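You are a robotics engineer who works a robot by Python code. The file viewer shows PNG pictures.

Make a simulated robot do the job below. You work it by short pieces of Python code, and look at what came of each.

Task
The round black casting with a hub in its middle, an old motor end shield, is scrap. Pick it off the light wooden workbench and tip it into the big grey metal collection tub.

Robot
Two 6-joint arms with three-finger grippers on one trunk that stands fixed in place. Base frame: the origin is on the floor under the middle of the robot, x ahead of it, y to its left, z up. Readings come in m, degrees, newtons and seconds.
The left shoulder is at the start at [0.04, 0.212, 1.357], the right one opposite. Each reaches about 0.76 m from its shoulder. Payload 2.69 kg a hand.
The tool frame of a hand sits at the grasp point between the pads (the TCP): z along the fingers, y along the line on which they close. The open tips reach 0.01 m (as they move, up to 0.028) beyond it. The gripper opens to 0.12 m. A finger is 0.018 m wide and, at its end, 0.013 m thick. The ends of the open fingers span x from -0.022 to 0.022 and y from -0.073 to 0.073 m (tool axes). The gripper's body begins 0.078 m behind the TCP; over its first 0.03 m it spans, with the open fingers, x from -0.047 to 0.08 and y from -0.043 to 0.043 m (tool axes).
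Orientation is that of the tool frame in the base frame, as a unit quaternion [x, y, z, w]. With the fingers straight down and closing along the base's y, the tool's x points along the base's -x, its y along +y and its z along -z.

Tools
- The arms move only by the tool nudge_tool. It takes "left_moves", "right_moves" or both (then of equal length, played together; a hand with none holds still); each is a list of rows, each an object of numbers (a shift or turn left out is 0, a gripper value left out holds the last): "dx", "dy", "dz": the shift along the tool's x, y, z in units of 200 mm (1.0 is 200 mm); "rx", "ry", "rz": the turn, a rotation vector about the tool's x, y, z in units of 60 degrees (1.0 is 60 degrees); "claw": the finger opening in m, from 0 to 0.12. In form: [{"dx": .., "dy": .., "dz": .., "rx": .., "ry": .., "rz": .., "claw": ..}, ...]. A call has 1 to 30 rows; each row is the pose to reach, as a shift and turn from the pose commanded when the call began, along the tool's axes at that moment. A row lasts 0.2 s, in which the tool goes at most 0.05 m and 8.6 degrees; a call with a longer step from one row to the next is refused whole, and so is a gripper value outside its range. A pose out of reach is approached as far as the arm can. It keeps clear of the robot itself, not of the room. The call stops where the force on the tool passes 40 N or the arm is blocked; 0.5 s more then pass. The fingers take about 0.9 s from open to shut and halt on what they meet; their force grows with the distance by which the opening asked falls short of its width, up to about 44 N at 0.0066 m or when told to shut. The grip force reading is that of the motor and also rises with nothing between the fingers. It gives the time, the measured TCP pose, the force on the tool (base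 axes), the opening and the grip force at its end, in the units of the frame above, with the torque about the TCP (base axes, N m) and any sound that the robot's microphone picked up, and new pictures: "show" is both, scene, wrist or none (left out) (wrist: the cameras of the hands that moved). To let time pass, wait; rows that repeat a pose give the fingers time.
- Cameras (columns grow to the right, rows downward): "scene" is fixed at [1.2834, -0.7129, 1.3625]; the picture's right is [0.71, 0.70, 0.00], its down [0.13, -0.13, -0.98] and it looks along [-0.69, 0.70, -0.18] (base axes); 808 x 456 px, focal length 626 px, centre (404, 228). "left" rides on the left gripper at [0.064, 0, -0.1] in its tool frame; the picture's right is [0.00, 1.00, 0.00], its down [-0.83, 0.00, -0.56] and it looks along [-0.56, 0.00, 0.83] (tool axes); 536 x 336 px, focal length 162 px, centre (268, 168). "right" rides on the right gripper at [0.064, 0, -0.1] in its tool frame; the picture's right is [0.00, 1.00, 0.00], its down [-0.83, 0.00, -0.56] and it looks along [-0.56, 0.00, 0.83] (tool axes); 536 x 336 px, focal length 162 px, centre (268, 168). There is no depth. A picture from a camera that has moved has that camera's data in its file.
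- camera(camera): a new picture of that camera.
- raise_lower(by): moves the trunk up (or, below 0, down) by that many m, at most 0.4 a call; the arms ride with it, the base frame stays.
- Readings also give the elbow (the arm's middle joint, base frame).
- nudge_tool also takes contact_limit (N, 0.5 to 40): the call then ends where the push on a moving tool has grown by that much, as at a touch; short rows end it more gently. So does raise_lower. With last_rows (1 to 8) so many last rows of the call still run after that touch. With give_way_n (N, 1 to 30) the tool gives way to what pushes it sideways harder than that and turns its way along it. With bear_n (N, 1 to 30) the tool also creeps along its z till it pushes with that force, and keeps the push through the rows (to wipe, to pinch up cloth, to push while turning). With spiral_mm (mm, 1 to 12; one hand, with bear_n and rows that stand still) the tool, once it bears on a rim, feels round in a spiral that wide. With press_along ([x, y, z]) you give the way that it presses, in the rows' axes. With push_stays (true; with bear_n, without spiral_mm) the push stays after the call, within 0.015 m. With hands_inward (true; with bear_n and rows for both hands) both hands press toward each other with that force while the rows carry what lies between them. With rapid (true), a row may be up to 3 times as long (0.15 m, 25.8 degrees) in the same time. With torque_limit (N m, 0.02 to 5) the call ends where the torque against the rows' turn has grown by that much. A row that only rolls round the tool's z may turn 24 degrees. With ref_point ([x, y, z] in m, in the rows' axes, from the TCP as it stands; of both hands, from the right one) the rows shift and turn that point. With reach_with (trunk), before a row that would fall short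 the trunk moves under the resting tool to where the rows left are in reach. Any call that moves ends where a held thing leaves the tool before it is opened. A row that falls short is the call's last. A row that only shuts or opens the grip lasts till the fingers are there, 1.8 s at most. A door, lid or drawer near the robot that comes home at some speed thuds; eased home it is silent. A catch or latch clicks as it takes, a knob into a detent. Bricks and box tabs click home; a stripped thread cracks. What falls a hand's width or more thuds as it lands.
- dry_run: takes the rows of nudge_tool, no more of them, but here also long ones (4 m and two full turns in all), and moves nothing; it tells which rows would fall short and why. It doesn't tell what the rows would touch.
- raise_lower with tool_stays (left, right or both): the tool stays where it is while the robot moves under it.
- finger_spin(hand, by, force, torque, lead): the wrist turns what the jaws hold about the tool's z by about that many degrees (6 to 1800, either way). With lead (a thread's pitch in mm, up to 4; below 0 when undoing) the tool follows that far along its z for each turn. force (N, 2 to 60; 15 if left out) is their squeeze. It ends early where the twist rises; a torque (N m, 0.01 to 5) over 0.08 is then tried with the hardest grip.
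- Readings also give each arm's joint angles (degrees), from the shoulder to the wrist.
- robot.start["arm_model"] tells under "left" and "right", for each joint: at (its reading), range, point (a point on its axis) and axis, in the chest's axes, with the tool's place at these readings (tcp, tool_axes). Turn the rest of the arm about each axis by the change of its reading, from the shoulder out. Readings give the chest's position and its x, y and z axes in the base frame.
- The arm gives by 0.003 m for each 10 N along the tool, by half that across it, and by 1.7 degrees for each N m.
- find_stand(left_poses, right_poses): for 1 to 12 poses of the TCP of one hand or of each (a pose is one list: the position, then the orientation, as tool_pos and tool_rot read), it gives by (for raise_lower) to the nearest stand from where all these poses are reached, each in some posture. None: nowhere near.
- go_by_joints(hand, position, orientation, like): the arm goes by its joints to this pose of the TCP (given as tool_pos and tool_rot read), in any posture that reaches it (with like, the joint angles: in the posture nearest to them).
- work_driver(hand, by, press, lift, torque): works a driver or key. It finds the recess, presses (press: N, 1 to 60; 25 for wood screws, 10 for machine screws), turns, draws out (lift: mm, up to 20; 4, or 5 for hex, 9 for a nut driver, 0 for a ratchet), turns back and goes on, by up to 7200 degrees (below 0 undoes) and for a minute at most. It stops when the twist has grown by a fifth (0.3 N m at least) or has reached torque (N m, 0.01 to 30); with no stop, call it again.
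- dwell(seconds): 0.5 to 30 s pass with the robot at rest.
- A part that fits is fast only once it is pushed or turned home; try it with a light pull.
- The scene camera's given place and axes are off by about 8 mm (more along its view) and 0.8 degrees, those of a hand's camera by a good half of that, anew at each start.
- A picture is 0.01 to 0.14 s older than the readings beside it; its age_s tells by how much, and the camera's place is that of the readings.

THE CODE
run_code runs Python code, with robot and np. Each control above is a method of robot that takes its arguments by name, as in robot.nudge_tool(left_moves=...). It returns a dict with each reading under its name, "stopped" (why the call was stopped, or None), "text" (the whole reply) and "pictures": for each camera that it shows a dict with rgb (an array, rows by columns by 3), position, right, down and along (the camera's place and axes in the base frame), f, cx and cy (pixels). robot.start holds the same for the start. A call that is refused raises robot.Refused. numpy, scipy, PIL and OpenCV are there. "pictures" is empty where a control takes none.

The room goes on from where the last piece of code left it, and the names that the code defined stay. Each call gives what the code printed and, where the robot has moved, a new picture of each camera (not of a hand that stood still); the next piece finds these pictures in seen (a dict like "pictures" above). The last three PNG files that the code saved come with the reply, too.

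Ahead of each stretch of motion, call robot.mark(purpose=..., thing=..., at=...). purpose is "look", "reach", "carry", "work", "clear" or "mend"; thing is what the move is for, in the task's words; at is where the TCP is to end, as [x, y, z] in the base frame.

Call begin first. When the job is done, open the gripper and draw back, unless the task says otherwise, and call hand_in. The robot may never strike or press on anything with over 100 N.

Request:
begin()

```text
The code runs in /workdir/runs/start0.
time: 0.0
left_tool_pos: [0.2484, 0.3782, 1.3504]
left_tool_rot: [0.0, 1.0, 0.0, -0.001]
left_wrist_force: [-0.4, -0.4, 0.1]
left_wrist_torque: [0.02, -0.02, -0.02]
left_finger_gap: 0.1203
left_grasp_force: 0.2
left_joint angles: [15.5, 132.1, 0.0, 113.7, 134.4, -89.1, 17.4]
left_elbow: [0.0153, 0.4296, 1.5525]
right_tool_pos: [0.5521, -0.2124, 1.1371]
right_tool_rot: [-0.001, 1.0, 0.0, 0.0]
right_wrist_force: [0.2, -0.8, 0.3]
right_wrist_torque: [-0.02, 0.04, 0.0]
right_finger_gap: 0.12
right_grasp_force: 0.1
right_joint angles: [69.6, 0.0, 0.0, 45.6, -0.1, -115.2, -0.1]
right_elbow: [0.3234, -0.2145, 1.2795]
trunk travel left (down, up): [-0.484, 0.014]
chest position: [0.0008, 0.0007, 1.3568]
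chest axes: [[1.0, 0.0, -0.0002], [0.0, 1.0, -0.0002], [0.0002, 0.0002, 1.0]]
at 0 s; pictures: scene, right, left
```

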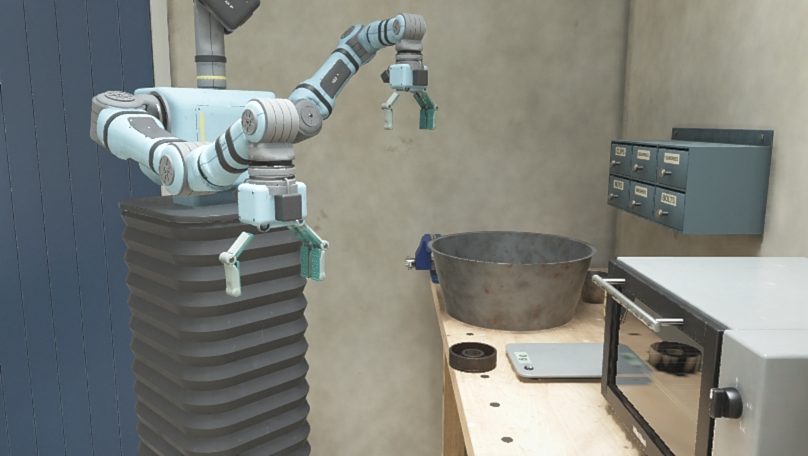

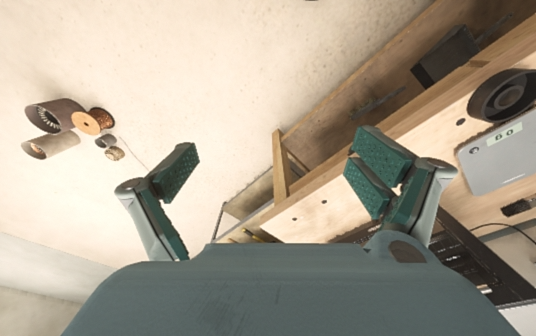

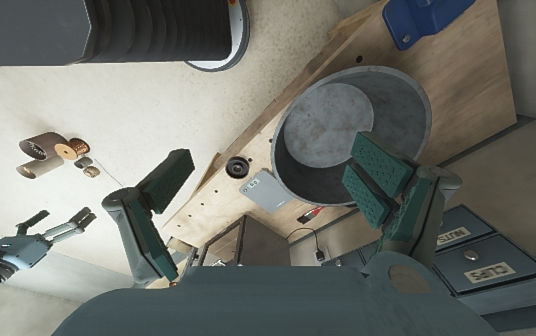

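```python
from PIL import Image
import json
S=robot.start
print(S.keys())
for k,p in S['pictures'].items():
    print(k,{a:(np.round(b,4).tolist() if a!='rgb' else b.shape) for a,b in p.items()})
print(S['arm_model'])
def crop(p,box,sc,name):
    im=Image.fromarray(np.asarray(p['rgb']).astype(np.uint8)).crop(box)
    im=im.resize((int(im.width*sc),int(im.height*sc)),Image.BICUBIC); im.save(name)
P=S['pictures']
crop(P['scene'],(400,200,680,420),4,'a.png')
crop(P['right'],(400,20,536,220),6,'b.png')
crop(P['left'],(200,40,450,240),5,'c.png')
```

```text
dict_keys(['stopped', 'text', 'time', 'left_tool_pos', 'left_tool_rot', 'left_wrist_force', 'left_wrist_torque', 'left_finger_gap', 'left_grasp_force', 'left_joint angles', 'left_elbow', 'right_tool_pos', 'right_tool_rot', 'right_wrist_force', 'right_wrist_torque', 'right_finger_gap', 'right_grasp_force', 'right_joint angles', 'right_elbow', 'trunk travel left (down, up)', 'chest position', 'chest axes', 'pictures', 'arm_model'])
scene {'position': [1.2834, -0.7129, 1.3625], 'right': [0.7125, 0.7016, 0.0], 'down': [0.1259, -0.1279, -0.9838], 'along': [-0.6903, 0.701, -0.1795], 'f': 626.4, 'cx': 404.0, 'cy': 228.0, 'age_s': 0.074, 'rgb': (456, 808, 3)}
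right {'position': [0.4879, -0.2115, 1.2365], 'right': [-0.0065, 1.0, -0.0002], 'down': [0.8314, 0.0055, 0.5556], 'along': [0.5556, 0.0035, -0.8314], 'f': 162.5, 'cx': 268.0, 'cy': 168.0, 'age_s': 0.022, 'rgb': (336, 536, 3)}
left {'position': [0.1844, 0.3771, 1.4497], 'right': [0.0047, 1.0, 0.0004], 'down': [0.831, -0.0042, 0.5563], 'along': [0.5562, -0.0023, -0.831], 'f': 162.5, 'cx': 268.0, 'cy': 168.0, 'age_s': 0.027, 'rgb': (336, 536, 3)}
{'left': {'at': [15.55, 132.12, 0.0, 113.75, 134.39, -89.14, 17.38], 'range': [[-66.0, 170.0], [-23.0, 147.0], [0.0, 0.0], [2.0, 144.0], [-164.0, 164.0], [-115.0, 115.0], [-172.0, 172.0]], 'point': [[0.0398, 0.1472, 0.0001], [0.0398, 0.2119, 0.0001], [0.024, 0.2771, 0.057], [0.0138, 0.4292, 0.197], [0.0929, 0.4252, 0.2153], [0.2479, 0.3767, 0.2129], [0.2479, 0.3767, 0.1579]], 'axis': [[0.0, -1.0, -0.0002], [0.9634, 0.0, 0.2682], [0.0, 0.0, 0.0], [0.1989, 0.6709, -0.7144], [-0.9542, 0.2987, 0.0148], [-0.2987, -0.9543, -0.0001], [-0.0003, 0.0, 1.0]], 'slides': [False, False, False, False, False, False, False], 'tcp': [0.2479, 0.3767, -0.0075], 'tool_axes': [[-1.0, 0.0, -0.0003], [0.0, 1.0, 0.0], [0.0003, 0.0, -1.0]]}, 'right': {'at': [69.56, -0.01, 0.0, 45.56, -0.05, -115.17, -0.08], 'range': [[-66.0, 170.0], [-23.0, 147.0], [0.0, 0.0], [2.0, 144.0], [-164.0, 164.0], [-115.0, 115.0], [-172.0, 172.0]], 'point': [[0.0398, -0.1476, 0.0001], [0.0398, -0.2123, 0.0001], [0.1222, -0.2122, -0.0306], [0.3241, -0.2122, -0.0763], [0.4051, -0.2122, -0.0689], [0.5522, -0.2122, 0.0001], [0.5521, -0.2122, -0.0549]], 'axis': [[0.0, -1.0, -0.0002], [-0.349, 0.0001, -0.9371], [0.0, 0.0, 0.0], [0.0002, -1.0, -0.0002], [0.9053, 0.0001, 0.4248], [-0.0002, -1.0, 0.0006], [-0.0005, -0.0006, -1.0]], 'slides': [False, False, False, False, False, False, False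], 'tcp': [0.5521, -0.2123, -0.2203], 'tool_axes': [[-1.0, -0.0012, 0.0005], [-0.0012, 1.0, -0.0006], [-0.0005, -0.0006, -1.0]]}}
at 0 s; pictures: a.png, b.png, c.png
```

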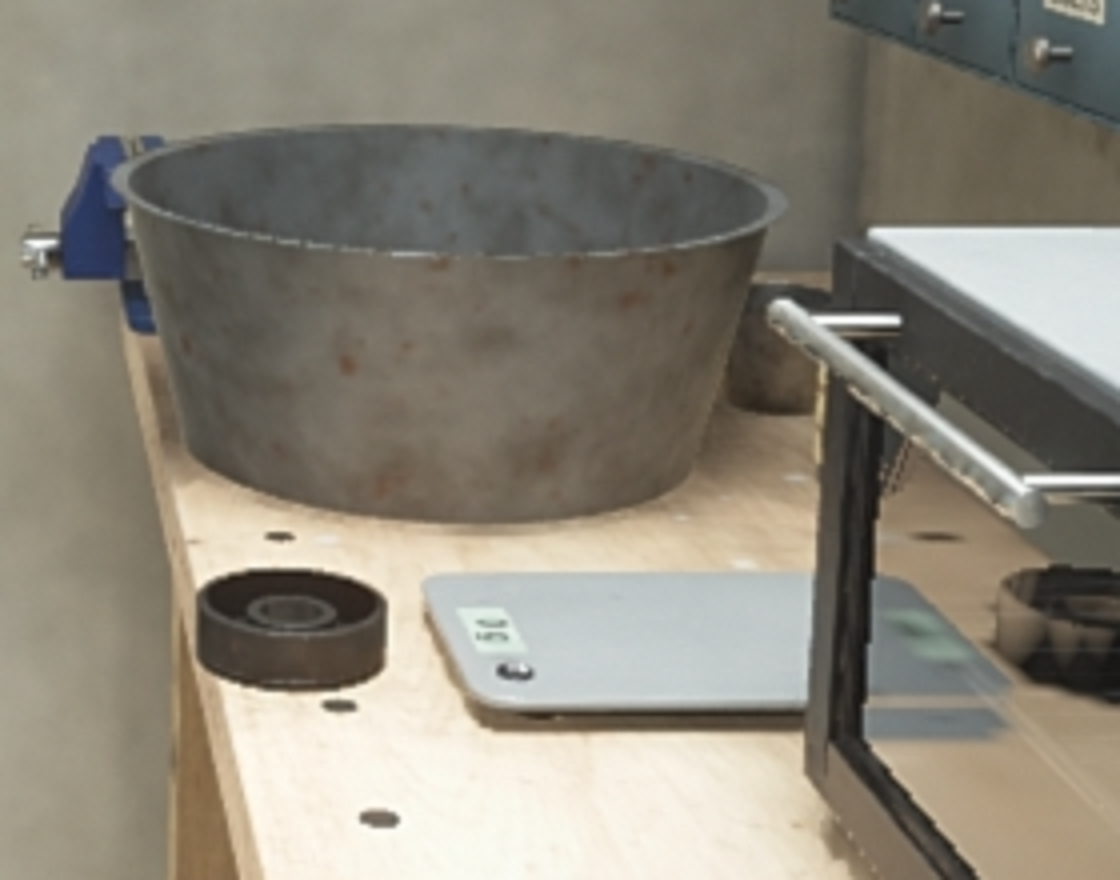

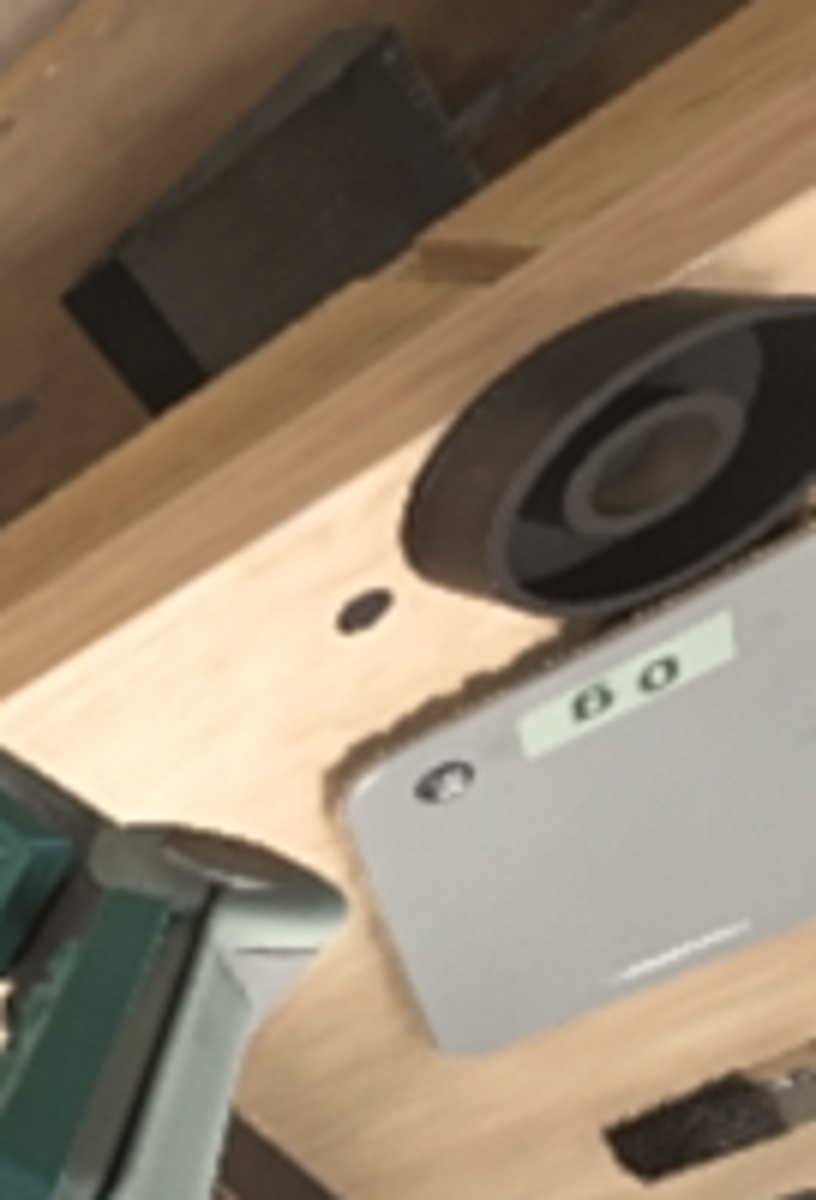

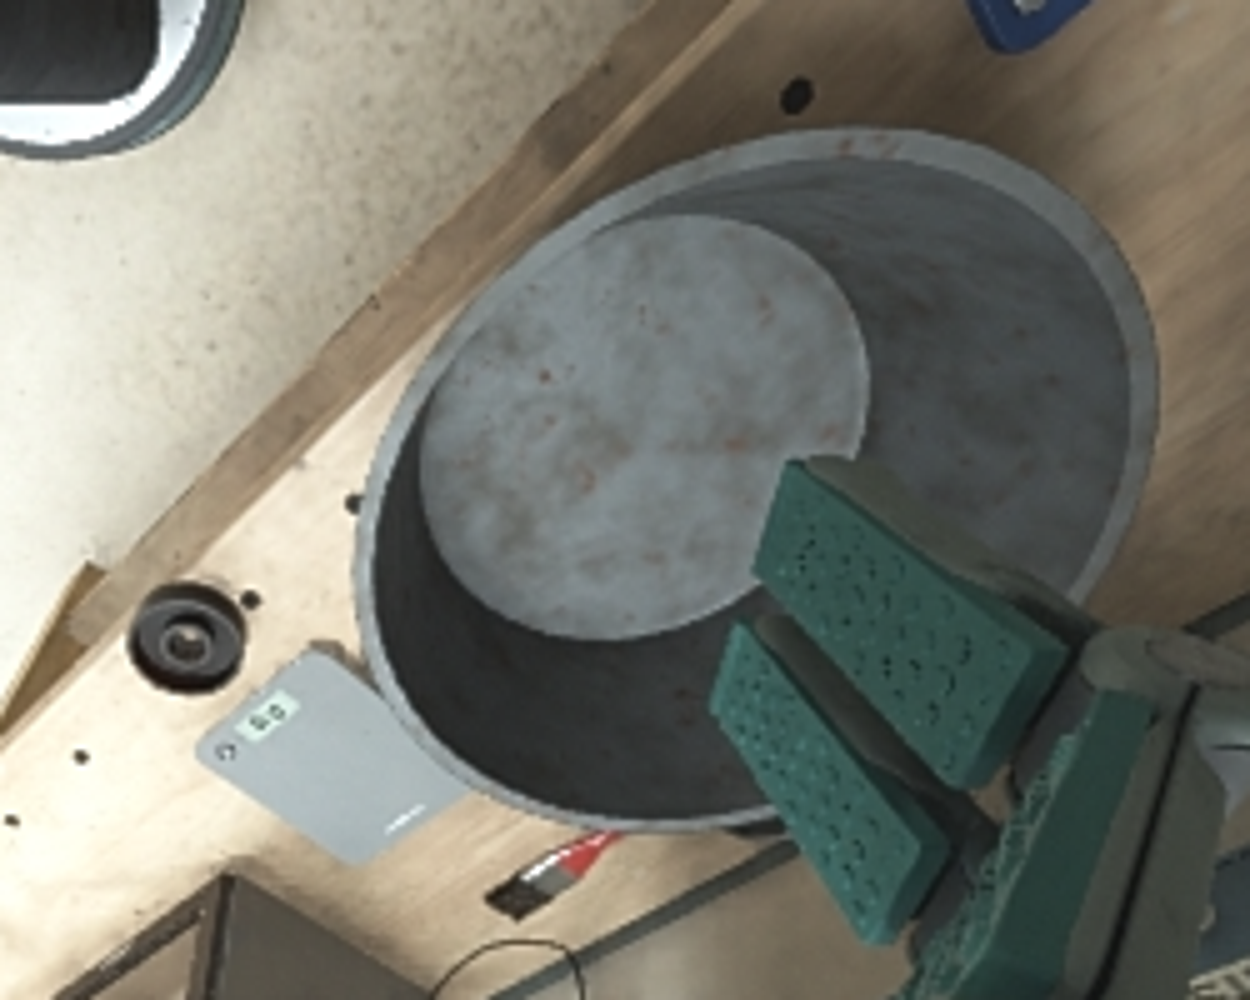

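```python
from scipy.optimize import least_squares
from scipy.spatial.transform import Rotation as Rot
def ray(p,u,v):
    d=np.array(p['along'])+np.array(p['right'])*(u-p['cx'])/p['f']+np.array(p['down'])*(v-p['cy'])/p['f']
    return np.array(p['position']),d/np.linalg.norm(d)
def proj(p,X):
    X=np.atleast_2d(X)-np.array(p['position'])
    z=X@np.array(p['along'])
    return np.c_[p['cx']+p['f']*(X@np.array(p['right']))/z,p['cy']+p['f']*(X@np.array(p['down']))/z]
def tri(obs):
    A=np.zeros((3,3));b=np.zeros(3)
    for p,u,v in obs:
        o,d=ray(p,u,v);M=np.eye(3)-np.outer(d,d);A+=M;b+=M@o
    X=np.linalg.solve(A,b)
    return np.round(X,4),[np.round(proj(p,X)[0]-[u,v],1).tolist() for p,u,v in obs]
def onz(p,u,v,z):
    o,d=ray(p,u,v);return o+d*(z-o[2])/d[2]
s=lambda x,y:(P['scene'],400+x/4,200+y/4)
r=lambda x,y:(P['right'],400+x/6,20+y/6)
l=lambda x,y:(P['left'],200+x/5,40+y/5)
print('hub',tri([s(291,610),r(657,465),l(185,645)]))
print('button',tri([s(515,671),r(444,782),l(227,750)]))
print('disp',tri([s(492,629),r(626,686),l(267,716)]))
print('hole1',tri([s(339,706),r(364,611)]))
print('hole2',tri([s(279,537),l(353,503)]))
print('hole3',tri([s(379,819),l(81,757)]))
```

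```text
hub (array([0.5476, 0.2452, 0.8987]), [[4.6, -4.9], [-6.6, 0.7], [-1.1, -2.0]])
button (array([0.6642, 0.2692, 0.8931]), [[4.6, -4.9], [-3.7, 0.1], [-1.0, -2.1]])
disp (array([0.625 , 0.3074, 0.8929]), [[4.2, -5.1], [-4.8, 0.6], [-1.0, -2.2]])
hole1 (array([0.5985, 0.2124, 0.8712]), [[2.7, -4.1], [-5.1, -2.0]])
hole2 (array([0.4366, 0.3782, 0.8679]), [[4.9, -1.5], [-2.1, -2.3]])
hole3 (array([0.6937, 0.1237, 0.8712]), [[5.8, -1.8], [-1.6, -1.6]])
at 0 s; pictures: none, as the robot has not moved
```

```python
crop(P['scene'],(440,330,510,385),14,'a.png')
crop(P['left'],(215,148,265,188),20,'c.png')
crop(P['right'],(456,56,536,136),12,'b.png')
def adj(p,x):
    q=dict(p);R=Rot.from_rotvec(x[3:6])
    q['position']=np.array(p['position'])+x[:3]
    for k in('right','down','along'):q[k]=R.apply(p[k])
    return q
sp=lambda x,y:('scene',400+x/4,200+y/4)
rp=lambda x,y:('right',400+x/6,20+y/6)
lp=lambda x,y:('left',200+x/5,40+y/5)
pts=[[sp(291,610),rp(657,465),lp(185,645)],[sp(515,671),rp(444,782),lp(227,750)],[sp(492,629),rp(626,686),lp(267,716)],[sp(339,706),rp(364,611)],[sp(279,537),lp(353,503)],[sp(379,819),lp(81,757)],[rp(683,950),lp(406,819)]]
names=['scene','right','left']
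def cams(x):return {n:adj(P[n],x[6*i:6*i+6]) for i,n in enumerate(names)}
def res(x):
    C=cams(x);o=[]
    for i,n in enumerate(names):
        k=1 if n=='scene' else .6
        o+=list(x[6*i:6*i+3]/(.006*k))+list(x[6*i+3:6*i+6]/(np.radians(.6)*k))
    X=x[18:].reshape(-1,3)
    for Xi,ob in zip(X,pts):
        for n,u,v in ob:o+=list((proj(C[n],Xi)[0]-[u,v])/.6)
    o+=[(X[3,2]-X[4,2])/.001,(X[3,2]-X[5,2])/.001,(X[1,2]-X[2,2])/.001,(X[6,2]-X[2,2])/.001]
    return o
x0=np.r_[np.zeros(18),np.concatenate([tri([(P[n],u,v) for n,u,v in ob])[0] for ob in pts])]
sol=least_squares(res,x0);print(sol.cost,np.round(sol.fun,1));print(np.round(sol.x[18:].reshape(-1,3),4))
C=cams(sol.x)
```

```text
3.175828043891655 [ 0.1  0.6  0.5  0.7  0.4 -0.8  0.4 -0.4  0.1  0.1 -0.5 -0.6 -0.4  0.
 -0.3 -0.2  0.8  0.   0.1 -0.3 -0.2 -0.3  0.2  0.3 -0.   0.5  0.3  0.
 -0.2  0.2 -0.4 -0.   0.1  0.4  0.3  0.   0.2 -0.2 -0.2 -0.3  0.   0.2
  0.1 -0.1  0.1 -0.2 -0.4 -0.1 -0.   0.4  0.1 -0.8 -0.2  0.2  0.1  0.1]
[[0.5493 0.2502 0.9027]
 [0.6667 0.2729 0.8965]
 [0.6274 0.3121 0.8964]
 [0.6047 0.2176 0.878 ]
 [0.4357 0.3856 0.8782]
 [0.69   0.1322 0.8778]
 [0.75   0.4372 0.8965]]
at 0 s; pictures: a.png, c.png, b.png
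```

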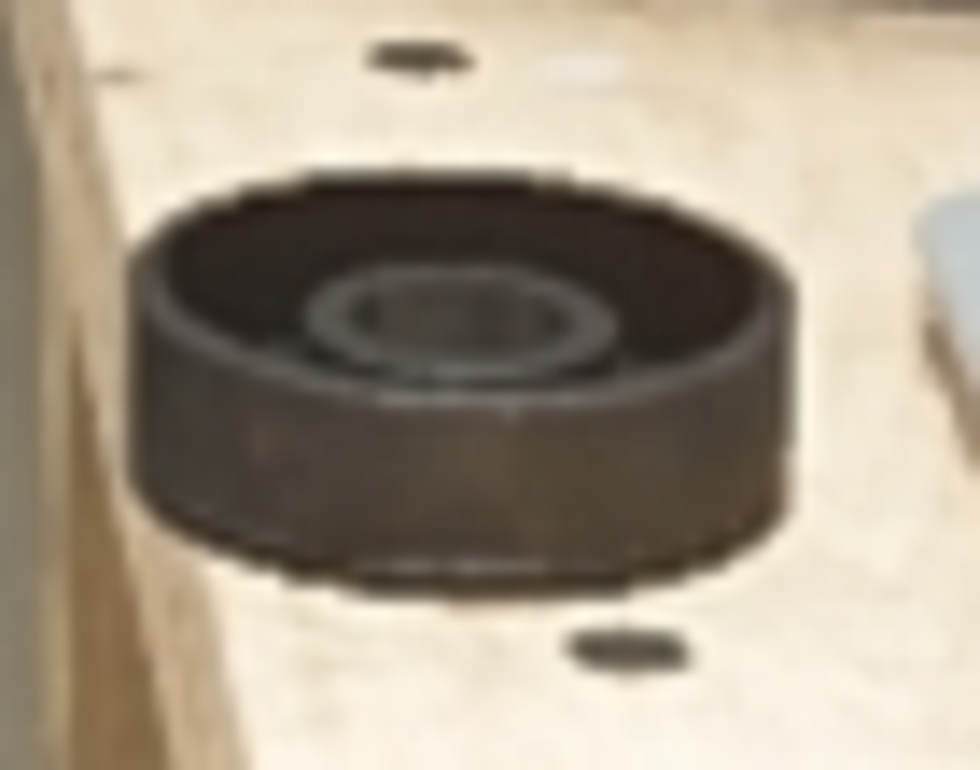

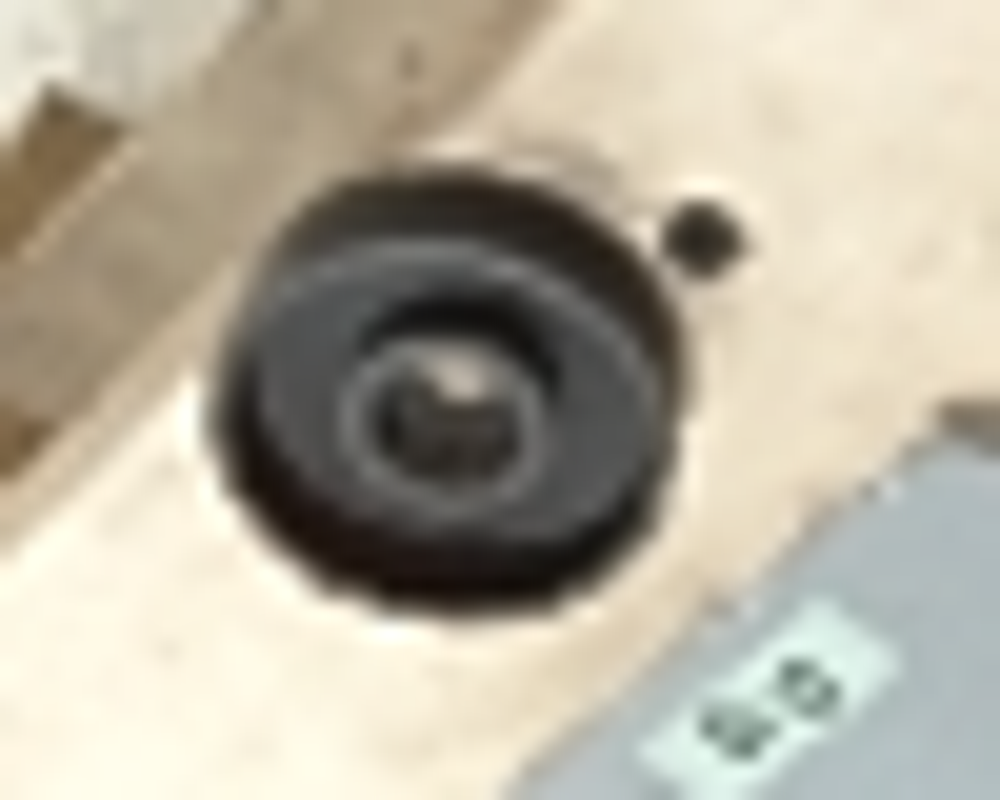

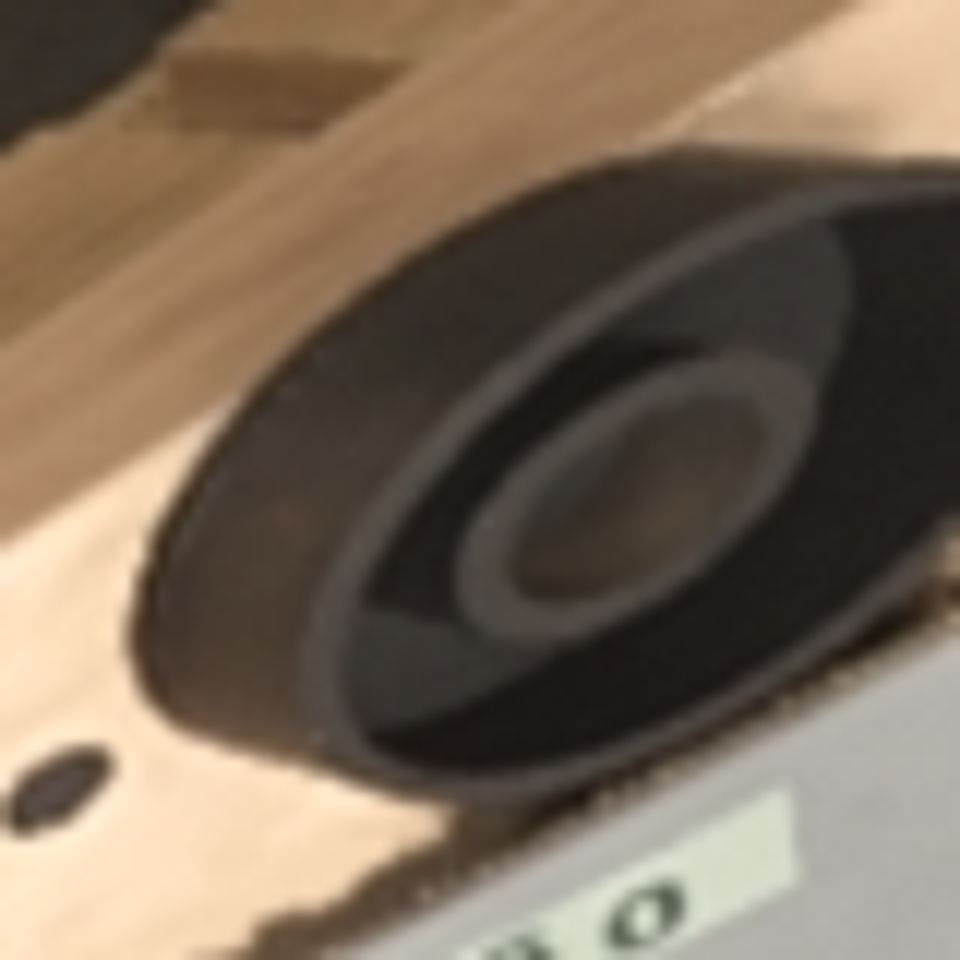

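```python
from PIL import ImageDraw
def fitc(obs,x0,z=None):
    def f(x):
        zz=x[3] if z is None else z
        return [np.linalg.norm(onz(C[n],u,v,zz)[:2]-x[:2])-x[2] for n,u,v in obs]
    so=least_squares(f,x0);return np.round(so.x,4),np.round(so.fun,4)
s2=lambda x,y:('scene',440+x/14,330+y/14)
l2=lambda x,y:('left',215+x/20,148+y/20)
r2=lambda x,y:('right',456+x/12,56+y/12)
print('cast top',fitc([s2(128,280),s2(795,295),s2(450,172),s2(470,408),l2(445,618),l2(210,420),l2(675,440),l2(440,238),r2(303,660),r2(490,805),r2(560,322),r2(920,165),r2(800,690)],[.55,.25,.05,.91]))
print('cast bot',fitc([s2(470,600),s2(135,490),s2(785,510),l2(440,165),r2(130,630),r2(360,290),r2(660,150)],[.55,.25,.05,.88]))
print('tub top',fitc([sp(110,180),sp(789,203),sp(420,123),sp(480,258),lp(354,590),lp(860,127),lp(1160,380),lp(660,833),lp(520,258),lp(1060,200),lp(450,765)],[.35,.55,.2,1.05]))
print('tub bot in',fitc([lp(420,460),lp(680,214),lp(868,380),lp(600,640),lp(470,590),lp(810,262)],[.35,.55,.15,.88],z=.882))
print('tub bot out',fitc([sp(187,450),sp(300,505),sp(460,522),sp(600,510),sp(690,474)],[.35,.55,.15,.88],z=.878))
for n,a,z in [('scale c1',lp(193,750),.896),('scale c2',lp(313,648),.896),('scale c3',lp(358,868),.896),('edge',lp(0,752),.878),('edge',lp(400,365),.878),('oven bot',sp(808,775),.89)]:
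    print(n,np.round(onz(C[a[0]],a[1],a[2],z),3))
t=lambda *o:tri([(C[n],u,v) for n,u,v in o])
print('oven top corner',t(sp(836,242),lp(228,876)))
crop(P['left'],(380,160,536,336),5,'c.png')
crop(P['scene'],(580,100,808,300),4,'a.png')
crop(P['scene'],(200,0,460,310),3,'b.png')
```

```text
cast top (array([0.5506, 0.2513, 0.0475, 0.9071]), array([ 0.0019, -0.0015, -0.0017,  0.0001, -0.0025, -0.0005, -0.0013,
        0.0001,  0.0003,  0.0006,  0.0001, -0.0006,  0.005 ]))
cast bot (array([0.5499, 0.2499, 0.0473, 0.8791]), array([ 0.0001,  0.0006,  0.0001, -0.    , -0.0003, -0.0002, -0.0002]))
tub top (array([0.3998, 0.5917, 0.2081, 1.052 ]), array([ 0.0018,  0.0009,  0.0035,  0.0035,  0.0002, -0.0006, -0.0001,
       -0.0009,  0.    , -0.0041, -0.0043]))
tub bot in (array([0.4005, 0.5921, 0.1578, 0.88  ]), array([ 0.0002,  0.0011,  0.0007,  0.0005, -0.0008, -0.0017]))
tub bot out (array([0.3879, 0.6054, 0.1639, 0.88  ]), array([-0.0015,  0.0029, -0.0003, -0.0029,  0.0018]))
scale c1 [0.666 0.243 0.896]
scale c2 [0.556 0.353 0.896]
scale c3 [0.822 0.392 0.896]
edge [0.684 0.059 0.878]
edge [0.334 0.417 0.878]
oven bot [0.814 0.278 0.89 ]
oven top corner (array([0.7325, 0.3193, 1.0662]), [[-32.6, 23.3], [8.0, 17.4]])
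at 0 s; pictures: c.png, a.png, b.png
```

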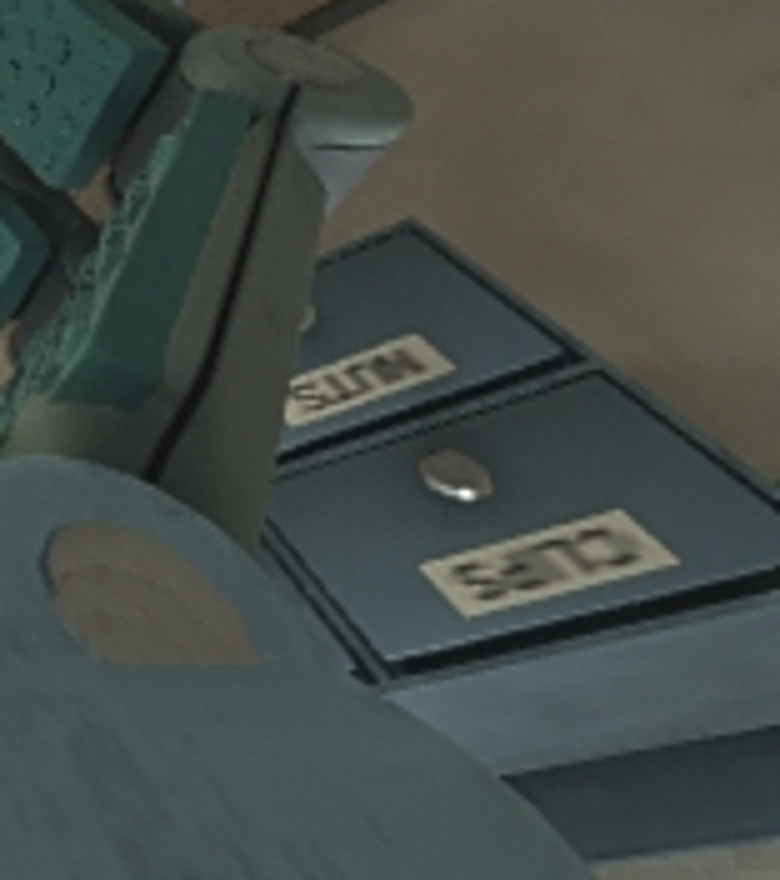

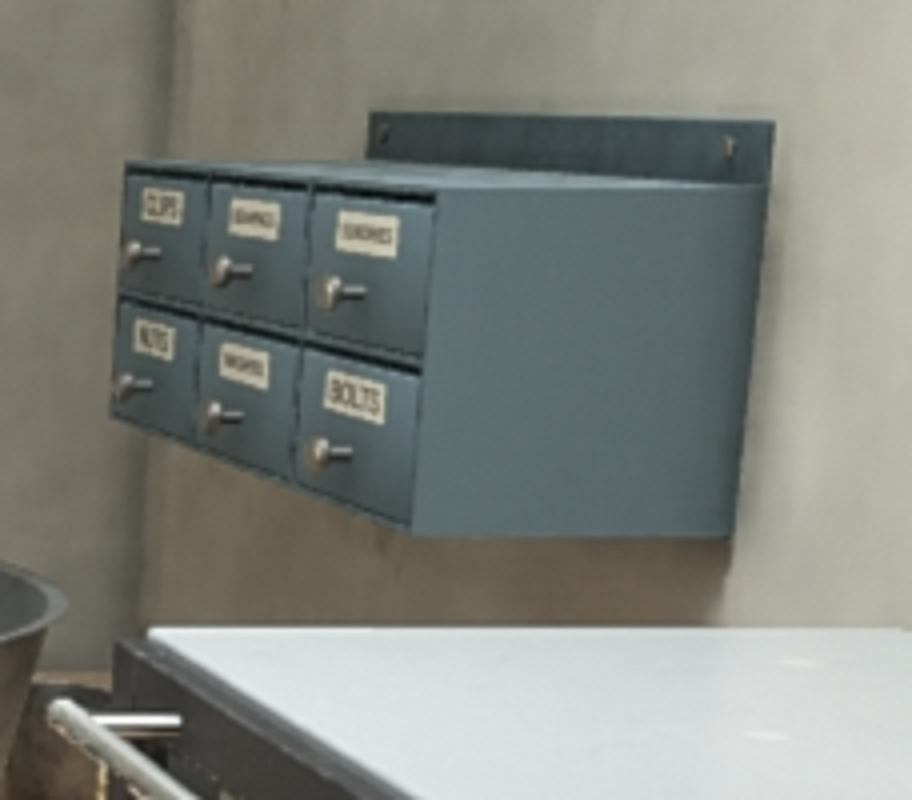

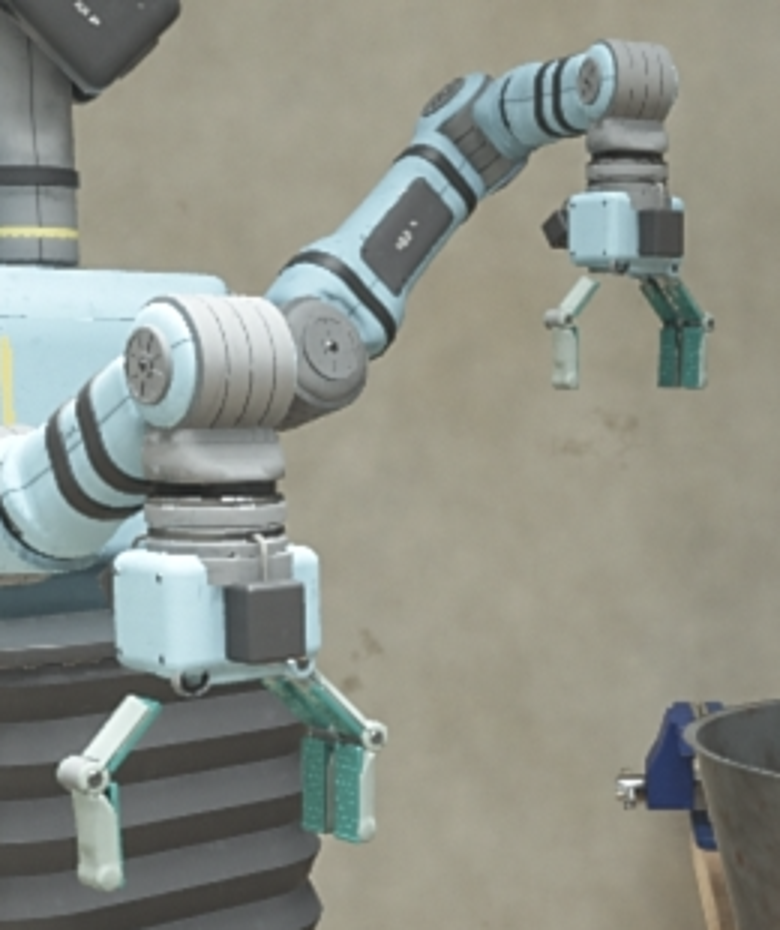

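```python
print('knob',t(('scene',580+133/4,100+252/4),('left',380+455/5,160+475/5)))
print('cab corner',t(('scene',580+110/4,100+415/4),('left',380+410/5,160+218/5)))
M=S['arm_model']['left']
def fk(q):
    T=np.eye(4);pp=[]
    for i in range(7):
        a=np.array(M['axis'][i]);p=np.array(M['point'][i])
        pp.append((T@np.r_[p,1])[:3])
        if np.linalg.norm(a)<.5:continue
        R=Rot.from_rotvec(a/np.linalg.norm(a)*np.radians(q[i]-M['at'][i])).as_matrix()
        A=np.eye(4);A[:3,:3]=R;A[:3,3]=p-R@p;T=T@A
    return (T@np.r_[M['tcp'],1])[:3],T[:3,:3]@np.array(M['tool_axes']).T,np.array(pp)
idx=[0,1,3,4,5,6];lo=np.array(M['range'])[idx,0];hi=np.array(M['range'])[idx,1]
def ik(pos,R,cz,q0):
    ch=np.array([.0008,.0007,cz])
    def full(x):q=np.zeros(7);q[idx]=x;return q
    def f(x):
        p,Rr,_=fk(full(x));return np.r_[p+ch-pos,.2*Rot.from_matrix(Rr@R.as_matrix().T).as_rotvec()]
    so=least_squares(f,np.clip(np.array(q0)[idx],lo+.01,hi-.01),bounds=(lo,hi))
    q=full(so.x);return q,np.linalg.norm(so.fun),fk(q)[2]+ch
down=Rot.from_quat([0,1,0,0])
yaw=lambda a:Rot.from_euler('z',a,degrees=True)*down
for by in(-.10,-.15,-.2):
    print(by);q=M['at']
    for pos,a in [((.248,.378,1.35+by),0),((.4,.3,1.15),22),((.55,.25,1.0),45),((.55,.25,.90),45),((.53,.27,1.12),45),((.45,.41,1.13),45),((.38,.565,1.12),45),((.38,.565,.905),45)]:
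        q,e,pp=ik(np.array(pos),yaw(a),1.3568+by,q)
        print(pos,np.round(q),round(e,4),'elbow',np.round(pp[3],3),'wrist',np.round(pp[5],3))
qq=list(yaw(45).as_quat())
print(robot.find_stand(left_poses=[[.55,.25,.9]+qq,[.53,.27,1.12]+qq,[.38,.565,1.12]+qq,[.38,.565,.905]+qq])['text'])
```

```text
knob (array([0.5458, 0.827 , 1.2545]), [[-0.2, 0.3], [0.4, 0.4]])
cab corner (array([0.5042, 0.894 , 1.1389]), [[-0.1, 0.1], [0.1, 0.1]])
-0.1
(0.248, 0.378, 1.25) [ 16. 132.   0. 114. 134. -89.  17.] 0.0 elbow [0.014 0.43  1.453] wrist [0.248 0.378 1.47 ]
(0.4, 0.3, 1.15) [-20. 147.   0. 107. 150. -49.  28.] 0.0423 elbow [0.152 0.372 1.478] wrist [0.362 0.349 1.362]
(0.55, 0.25, 1.0) [-47. 147.   0. 101. 164. -14.  32.] 0.1374 elbow [0.239 0.372 1.405] wrist [0.39  0.361 1.219]
(0.55, 0.25, 0.9) [-58. 147.   0. 102. 164.  -2.  30.] 0.1564 elbow [0.265 0.372 1.362] wrist [0.375 0.361 1.149]
(0.53, 0.27, 1.12) [-33. 147.   0.  96. 164. -34.  35.] 0.1137 elbow [0.199 0.372 1.447] wrist [0.4   0.373 1.316]
(0.45, 0.41, 1.13) [-39. 147.   0.  75. 154. -62.  35.] 0.0112 elbow [0.216 0.372 1.431] wrist [0.437 0.42  1.349]
(0.38, 0.565, 1.12) [-39. 128.   0.  56. 141. -75.  18.] 0.0 elbow [0.177 0.442 1.38 ] wrist [0.38  0.565 1.34 ]
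(0.38, 0.565, 0.905) [-66. 125.   0.  67. 149. -37.  17.] 0.0241 elbow [0.207 0.452 1.301] wrist [0.355 0.549 1.138]
-0.15
(0.248, 0.378, 1.2000000000000002) [ 16. 132.   0. 114. 134. -89.  17.] 0.0 elbow [0.014 0.43  1.403] wrist [0.248 0.378 1.42 ]
(0.4, 0.3, 1.15) [-14. 147.   0. 103. 153. -57.  25.] 0.0504 elbow [0.129 0.372 1.438] wrist [0.355 0.358 1.357]
(0.55, 0.25, 1.0) [-41. 147.   0. 101. 164. -20.  33.] 0.1338 elbow [0.222 0.372 1.375] wrist [0.394 0.363 1.207]
(0.55, 0.25, 0.9) [-53. 147.   0. 102. 164.  -7.  31.] 0.1448 elbow [0.253 0.372 1.334] wrist [0.384 0.36  1.132]
(0.53, 0.27, 1.12) [-28. 147.   0.  95. 164. -40.  36.] 0.1189 elbow [0.179 0.372 1.412] wrist [0.395 0.377 1.307]
(0.45, 0.41, 1.13) [-34. 147.   0.  72. 155. -69.  34.] 0.0189 elbow [0.2   0.372 1.397] wrist [0.428 0.427 1.346]
(0.38, 0.565, 1.12) [-37. 131.   0.  49. 143. -84.  15.] 0.0 elbow [0.18  0.432 1.345] wrist [0.38  0.565 1.34 ]
(0.38, 0.565, 0.905) [-66. 128.   0.  57. 156. -51.  11.] 0.0007 elbow [0.217 0.443 1.255] wrist [0.379 0.565 1.126]
-0.2
(0.248, 0.378, 1.1500000000000001) [ 16. 132.   0. 114. 134. -89.  17.] 0.0 elbow [0.014 0.43  1.353] wrist [0.248 0.378 1.37 ]
(0.4, 0.3, 1.15) [-10. 147.   0.  98. 156. -65.  23.] 0.0614 elbow [0.109 0.372 1.395] wrist [0.345 0.369 1.35 ]
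(0.55, 0.25, 1.0) [-35. 147.   0. 100. 164. -26.  35.] 0.134 elbow [0.204 0.372 1.343] wrist [0.395 0.365 1.196]
(0.55, 0.25, 0.9) [-47. 147.   0. 101. 164. -14.  32.] 0.1374 elbow [0.239 0.372 1.305] wrist [0.39  0.361 1.119]
(0.53, 0.27, 1.12) [-22. 147.   0.  93. 164. -45.  36.] 0.127 elbow [0.159 0.372 1.374] wrist [0.386 0.381 1.296]
(0.45, 0.41, 1.13) [-29. 147.   0.  67. 156. -76.  32.] 0.0298 elbow [0.185 0.372 1.358] wrist [0.416 0.436 1.342]
(0.38, 0.565, 1.12) [-39. 135.   0.  37. 147. -94.  11.] 0.0 elbow [0.193 0.419 1.301] wrist [0.38  0.565 1.34 ]
(0.38, 0.565, 0.905) [-55. 127.   0.  59. 147. -58.  16.] 0.0 elbow [0.2   0.448 1.233] wrist [0.38  0.565 1.125]
by: None
at 0 s; pictures: scene
```

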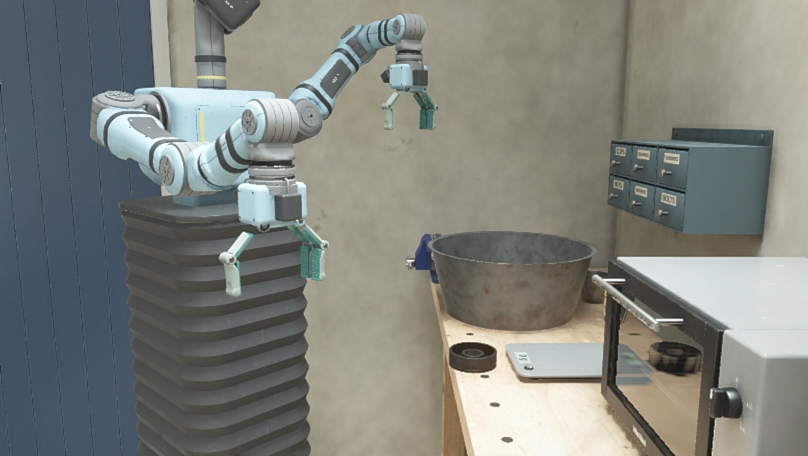

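```python
qA=[60,5,0,40,0,-100,-40]
def ori(a,tilt,az=None):
    az=a if az is None else az
    ax=np.array([np.sin(np.radians(az)),-np.cos(np.radians(az)),0])  # fingers lean outward along az
    return Rot.from_rotvec(ax*np.radians(tilt))*yaw(a)
print(ori(45,10).apply([0,0,1]))
for by in(-.12,-.15,-.18):
    print(by);q=qA
    for pos,a,ti,az in [((.55,.25,1.0),45,0,0),((.55,.25,.96),45,0,0),((.55,.25,.90),45,0,0),((.55,.27,1.11),45,0,0),((.55,.27,1.11),45,20,10),((.49,.41,1.12),45,0,25),((.52,.43,1.12),45,0,25),((.40,.59,1.11),45,0,45),((.40,.59,1.0),45,0,45),((.39,.575,.905),45,0,45)]:
        q,e,pp=ik(np.array(pos),ori(a,ti,az),1.3568+by,qA)
        print(pos,ti,np.round(q),round(e,4),'elbow',np.round(pp[3],3),'wrist',np.round(pp[5],3))
q1,e,pp=ik(np.array([.55,.25,1.11]),yaw(45),1.3568,qA);print(q1,e)
for u in np.linspace(0,1,11):
    q=np.array(M['at'])*(1-u)+q1*u;p,R,pp=fk(q);print(round(u,1),np.round(p+[0,0,1.3568],3),np.round(R[:,2],2),np.round(pp[5]+[0,0,1.3568],3))
```

```text
[ 0.1227878   0.1227878  -0.98480775]
-0.12
(0.55, 0.25, 1.0) 0 [  67.    4.    0.   46.    2. -114.   42.] 0.0 elbow [0.321 0.236 1.149] wrist [0.55 0.25 1.22]
(0.55, 0.25, 0.96) 0 [  64.    4.    0.   44.    2. -108.   42.] 0.0 elbow [0.315 0.235 1.132] wrist [0.55 0.25 1.18]
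(0.55, 0.25, 0.9) 0 [ 61.   4.   0.  35.   2. -97.  42.] 0.0 elbow [0.31  0.234 1.12 ] wrist [0.55 0.25 1.12]
(0.55, 0.27, 1.11) 0 [  89.    6.    0.   25.    0. -115.   39.] 0.0073 elbow [0.332 0.246 1.26 ] wrist [0.561 0.271 1.331]
(0.55, 0.27, 1.11) 20 [  67.    7.    0.   69.    2. -115.   40.] 0.036 elbow [0.32  0.248 1.151] wrist [0.504 0.262 1.305]
(0.49, 0.41, 1.12) 0 [  94.   23.    0.   17.   -2. -115.   21.] 0.0224 elbow [0.307 0.329 1.285] wrist [0.52  0.423 1.342]
(0.52, 0.43, 1.12) 0 [  96.   24.    0.   12.   -3. -108.   20.] 0.0011 elbow [0.304 0.332 1.294] wrist [0.519 0.429 1.34 ]
(0.4, 0.59, 1.11) 0 [  87.   47.    0.   27.    2. -115.   -1.] 0.0006 elbow [0.242 0.426 1.255] wrist [0.401 0.591 1.33 ]
(0.4, 0.59, 1.0) 0 [  62.   49.    0.   38.   22. -108.    6.] 0.0 elbow [0.223 0.434 1.173] wrist [0.4  0.59 1.22]
(0.39, 0.575, 0.905) 0 [ 45.  48.   0.  43.  32. -98.  12.] 0.0 elbow [0.198 0.431 1.117] wrist [0.39  0.575 1.125]
-0.15
(0.55, 0.25, 1.0) 0 [  73.    4.    0.   42.    1. -115.   41.] 0.0045 elbow [0.328 0.235 1.146] wrist [0.556 0.251 1.22 ]
(0.55, 0.25, 0.96) 0 [  66.    4.    0.   46.    2. -112.   42.] 0.0 elbow [0.319 0.236 1.115] wrist [0.55 0.25 1.18]
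(0.55, 0.25, 0.9) 0 [  62.    4.    0.   41.    2. -103.   42.] 0.0 elbow [0.312 0.235 1.094] wrist [0.55 0.25 1.12]
(0.55, 0.27, 1.11) 0 [  95.    6.    0.   19.   -1. -115.   38.] 0.0044 elbow [0.329 0.245 1.259] wrist [0.556 0.271 1.331]
(0.55, 0.27, 1.11) 20 [  78.    6.    0.   54.   -0. -115.   39.] 0.0422 elbow [0.331 0.245 1.174] wrist [0.525 0.262 1.315]
(0.49, 0.41, 1.12) 0 [ 105.   23.    0.    2.   -6. -109.   21.] 0.0166 elbow [0.294 0.327 1.304] wrist [0.512 0.42  1.343]
(0.52, 0.43, 1.12) 0 [ 100.   24.    0.   12.   -4. -110.   20.] 0.0056 elbow [0.3  0.33 1.28] wrist [0.513 0.427 1.339]
(0.4, 0.59, 1.11) 0 [ 101.   45.    0.   12.   -9. -110.   -2.] 0.0006 elbow [0.238 0.42  1.275] wrist [0.399 0.589 1.33 ]
(0.4, 0.59, 1.0) 0 [  67.   49.    0.   38.   18. -111.    5.] 0.0 elbow [0.228 0.434 1.158] wrist [0.4  0.59 1.22]
(0.39, 0.575, 0.905) 0 [  46.   50.    0.   47.   33. -103.   13.] 0.0 elbow [0.196 0.436 1.095] wrist [0.39  0.575 1.125]
-0.18
(0.55, 0.25, 1.0) 0 [  79.    4.    0.   35.    1. -115.   41.] 0.0085 elbow [0.333 0.235 1.149] wrist [0.562 0.251 1.22 ]
(0.55, 0.25, 0.96) 0 [  70.    4.    0.   44.    2. -115.   41.] 0.0024 elbow [0.325 0.235 1.105] wrist [0.553 0.25  1.18 ]
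(0.55, 0.25, 0.9) 0 [  64.    4.    0.   44.    2. -108.   42.] 0.0 elbow [0.315 0.235 1.072] wrist [0.55 0.25 1.12]
(0.55, 0.27, 1.11) 0 [ 101.    6.    0.   12.   -1. -113.   38.] 0.0002 elbow [0.321 0.244 1.261] wrist [0.55 0.27 1.33]
(0.55, 0.27, 1.11) 20 [  88.    6.    0.   41.   -1. -115.   38.] 0.0428 elbow [0.333 0.243 1.195] wrist [0.534 0.263 1.326]
(0.49, 0.41, 1.12) 0 [ 109.   22.    0.    2.   -7. -111.   21.] 0.0107 elbow [0.288 0.325 1.29 ] wrist [0.504 0.416 1.343]
(0.52, 0.43, 1.12) 0 [ 103.   23.    0.   12.   -6. -112.   20.] 0.0113 elbow [0.296 0.329 1.266] wrist [0.505 0.423 1.338]
(0.4, 0.59, 1.11) 0 [ 106.   44.    0.   12.  -12. -112.   -3.] 0.0058 elbow [0.235 0.417 1.261] wrist [0.394 0.584 1.329]
(0.4, 0.59, 1.0) 0 [  73.   49.    0.   36.   14. -114.    3.] 0.0 elbow [0.234 0.433 1.147] wrist [0.4  0.59 1.22]
(0.39, 0.575, 0.905) 0 [  49.   51.    0.   50.   33. -108.   13.] 0.0 elbow [0.198 0.44  1.075] wrist [0.39  0.575 1.125]
[  66.24635622    4.46949083    0.           46.18437895    1.94971019
 -112.49631546   41.64582696] 3.468943076523895e-08
0.0 [0.248 0.377 1.349] [ 0.  0. -1.] [0.248 0.377 1.57 ]
0.1 [0.284 0.429 1.348] [ 0.18 -0.   -0.98] [0.244 0.43  1.565]
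0.2 [0.318 0.477 1.336] [ 0.32 -0.01 -0.95] [0.247 0.478 1.545]
0.3 [0.35  0.516 1.311] [ 0.41 -0.01 -0.91] [0.259 0.517 1.512]
0.4 [0.384 0.539 1.273] [ 0.45 -0.01 -0.89] [0.285 0.542 1.47 ]
0.5 [0.421 0.541 1.228] [ 0.45 -0.03 -0.89] [0.322 0.548 1.425]
0.6 [0.459 0.518 1.181] [ 0.4  -0.06 -0.91] [0.371 0.532 1.383]
0.7 [0.495 0.472 1.141] [ 0.32 -0.09 -0.94] [0.424 0.493 1.349]
0.8 [0.524 0.407 1.114] [ 0.21 -0.11 -0.97] [0.477 0.431 1.328]
0.9 [0.543 0.33  1.104] [ 0.1  -0.08 -0.99] [0.521 0.348 1.322]
1.0 [0.549 0.249 1.11 ] [-0. -0. -1.] [0.549 0.249 1.33 ]
at 0 s; pictures: none, as the robot has not moved
```

```python
q1,e,pp=ik(np.array([.55,.25,1.125]),yaw(45),1.3568,qA);print(np.round(q1,1),e)
robot.mark(purpose="reach",thing="round black casting (motor end shield)",at=[.55,.25,.902])
try:
    o=robot.go_by_joints(hand="left",position=[.55,.25,1.125],orientation=[float(v) for v in yaw(45).as_quat()],like=[float(v) for v in q1])
    print(o['text'])
except robot.Refused as ex: print('refused',ex)
```

```text
[  67.7    4.5    0.    46.6    1.9 -114.4   41.6] 3.218790151369382e-08
time: 3.5
left_tool_pos: [0.5512, 0.2501, 1.126]
left_tool_rot: [-0.383, 0.924, 0.001, -0.002]
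left_wrist_force: [0.1, 0.1, -0.2]
left_wrist_torque: [0.01, -0.01, -0.02]
left_finger_gap: 0.1203
left_grasp_force: 0.1
left_joint angles: [68.4, 4.5, 0.0, 45.4, 1.8, -114.0, 41.6]
left_elbow: [0.3251, 0.2346, 1.2773]
right_tool_pos: [0.5524, -0.2123, 1.137]
right_tool_rot: [-0.001, 1.0, 0.0, -0.001]
right_wrist_force: [0.1, 0.0, 0.7]
right_wrist_torque: [0.0, -0.01, -0.02]
right_finger_gap: 0.12
right_grasp_force: 0.0
right_joint angles: [69.7, 0.0, 0.0, 45.4, -0.1, -115.2, -0.1]
right_elbow: [0.3234, -0.2121, 1.2797]
trunk travel left (down, up): [-0.484, 0.014]
chest position: [0.001, 0.0005, 1.3562]
chest axes: [[1.0, 0.0, -0.0002], [0.0, 1.0, -0.0001], [0.0002, 0.0001, 1.0]]
at 3 s; pictures: scene, left
```

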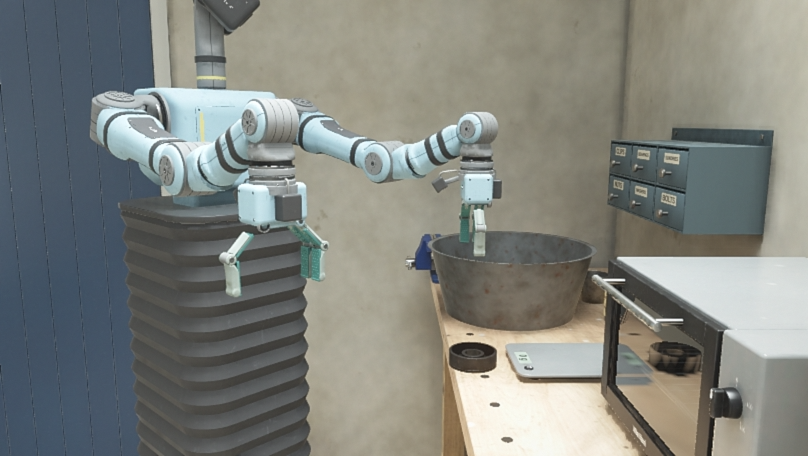

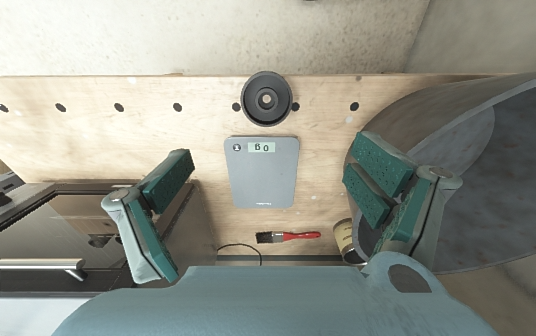

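```python
L1=seen['left'];S1=seen['scene']
print(onz(L1,267,99,.903))
o=robot.raise_lower(by=-0.12);print(o['text'])
```

```text
[0.54803345 0.24753581 0.903     ]
time: 5.5
left_tool_pos: [0.5507, 0.2494, 1.0058]
left_tool_rot: [-0.383, 0.924, 0.0, -0.001]
left_wrist_force: [0.2, -0.5, 0.2]
left_wrist_torque: [0.04, 0.02, 0.01]
left_finger_gap: 0.1203
left_grasp_force: 0.0
left_joint angles: [68.2, 4.6, 0.0, 45.6, 1.9, -113.9, 41.6]
left_elbow: [0.3189, 0.2339, 1.1523]
right_tool_pos: [0.5526, -0.2119, 1.0171]
right_tool_rot: [-0.001, 1.0, 0.0, -0.001]
right_wrist_force: [-0.4, 0.2, -0.4]
right_wrist_torque: [-0.02, -0.01, -0.01]
right_finger_gap: 0.12
right_grasp_force: 0.1
right_joint angles: [69.8, 0.0, 0.0, 45.2, -0.1, -115.0, -0.1]
right_elbow: [0.3228, -0.2122, 1.1639]
trunk travel left (down, up): [-0.364, 0.134]
chest position: [0.0006, -0.0006, 1.2378]
chest axes: [[1.0, 0.0, 0.0001], [0.0, 1.0, 0.0], [-0.0001, 0.0, 1.0]]
at 5 s; pictures: scene, right, left
```

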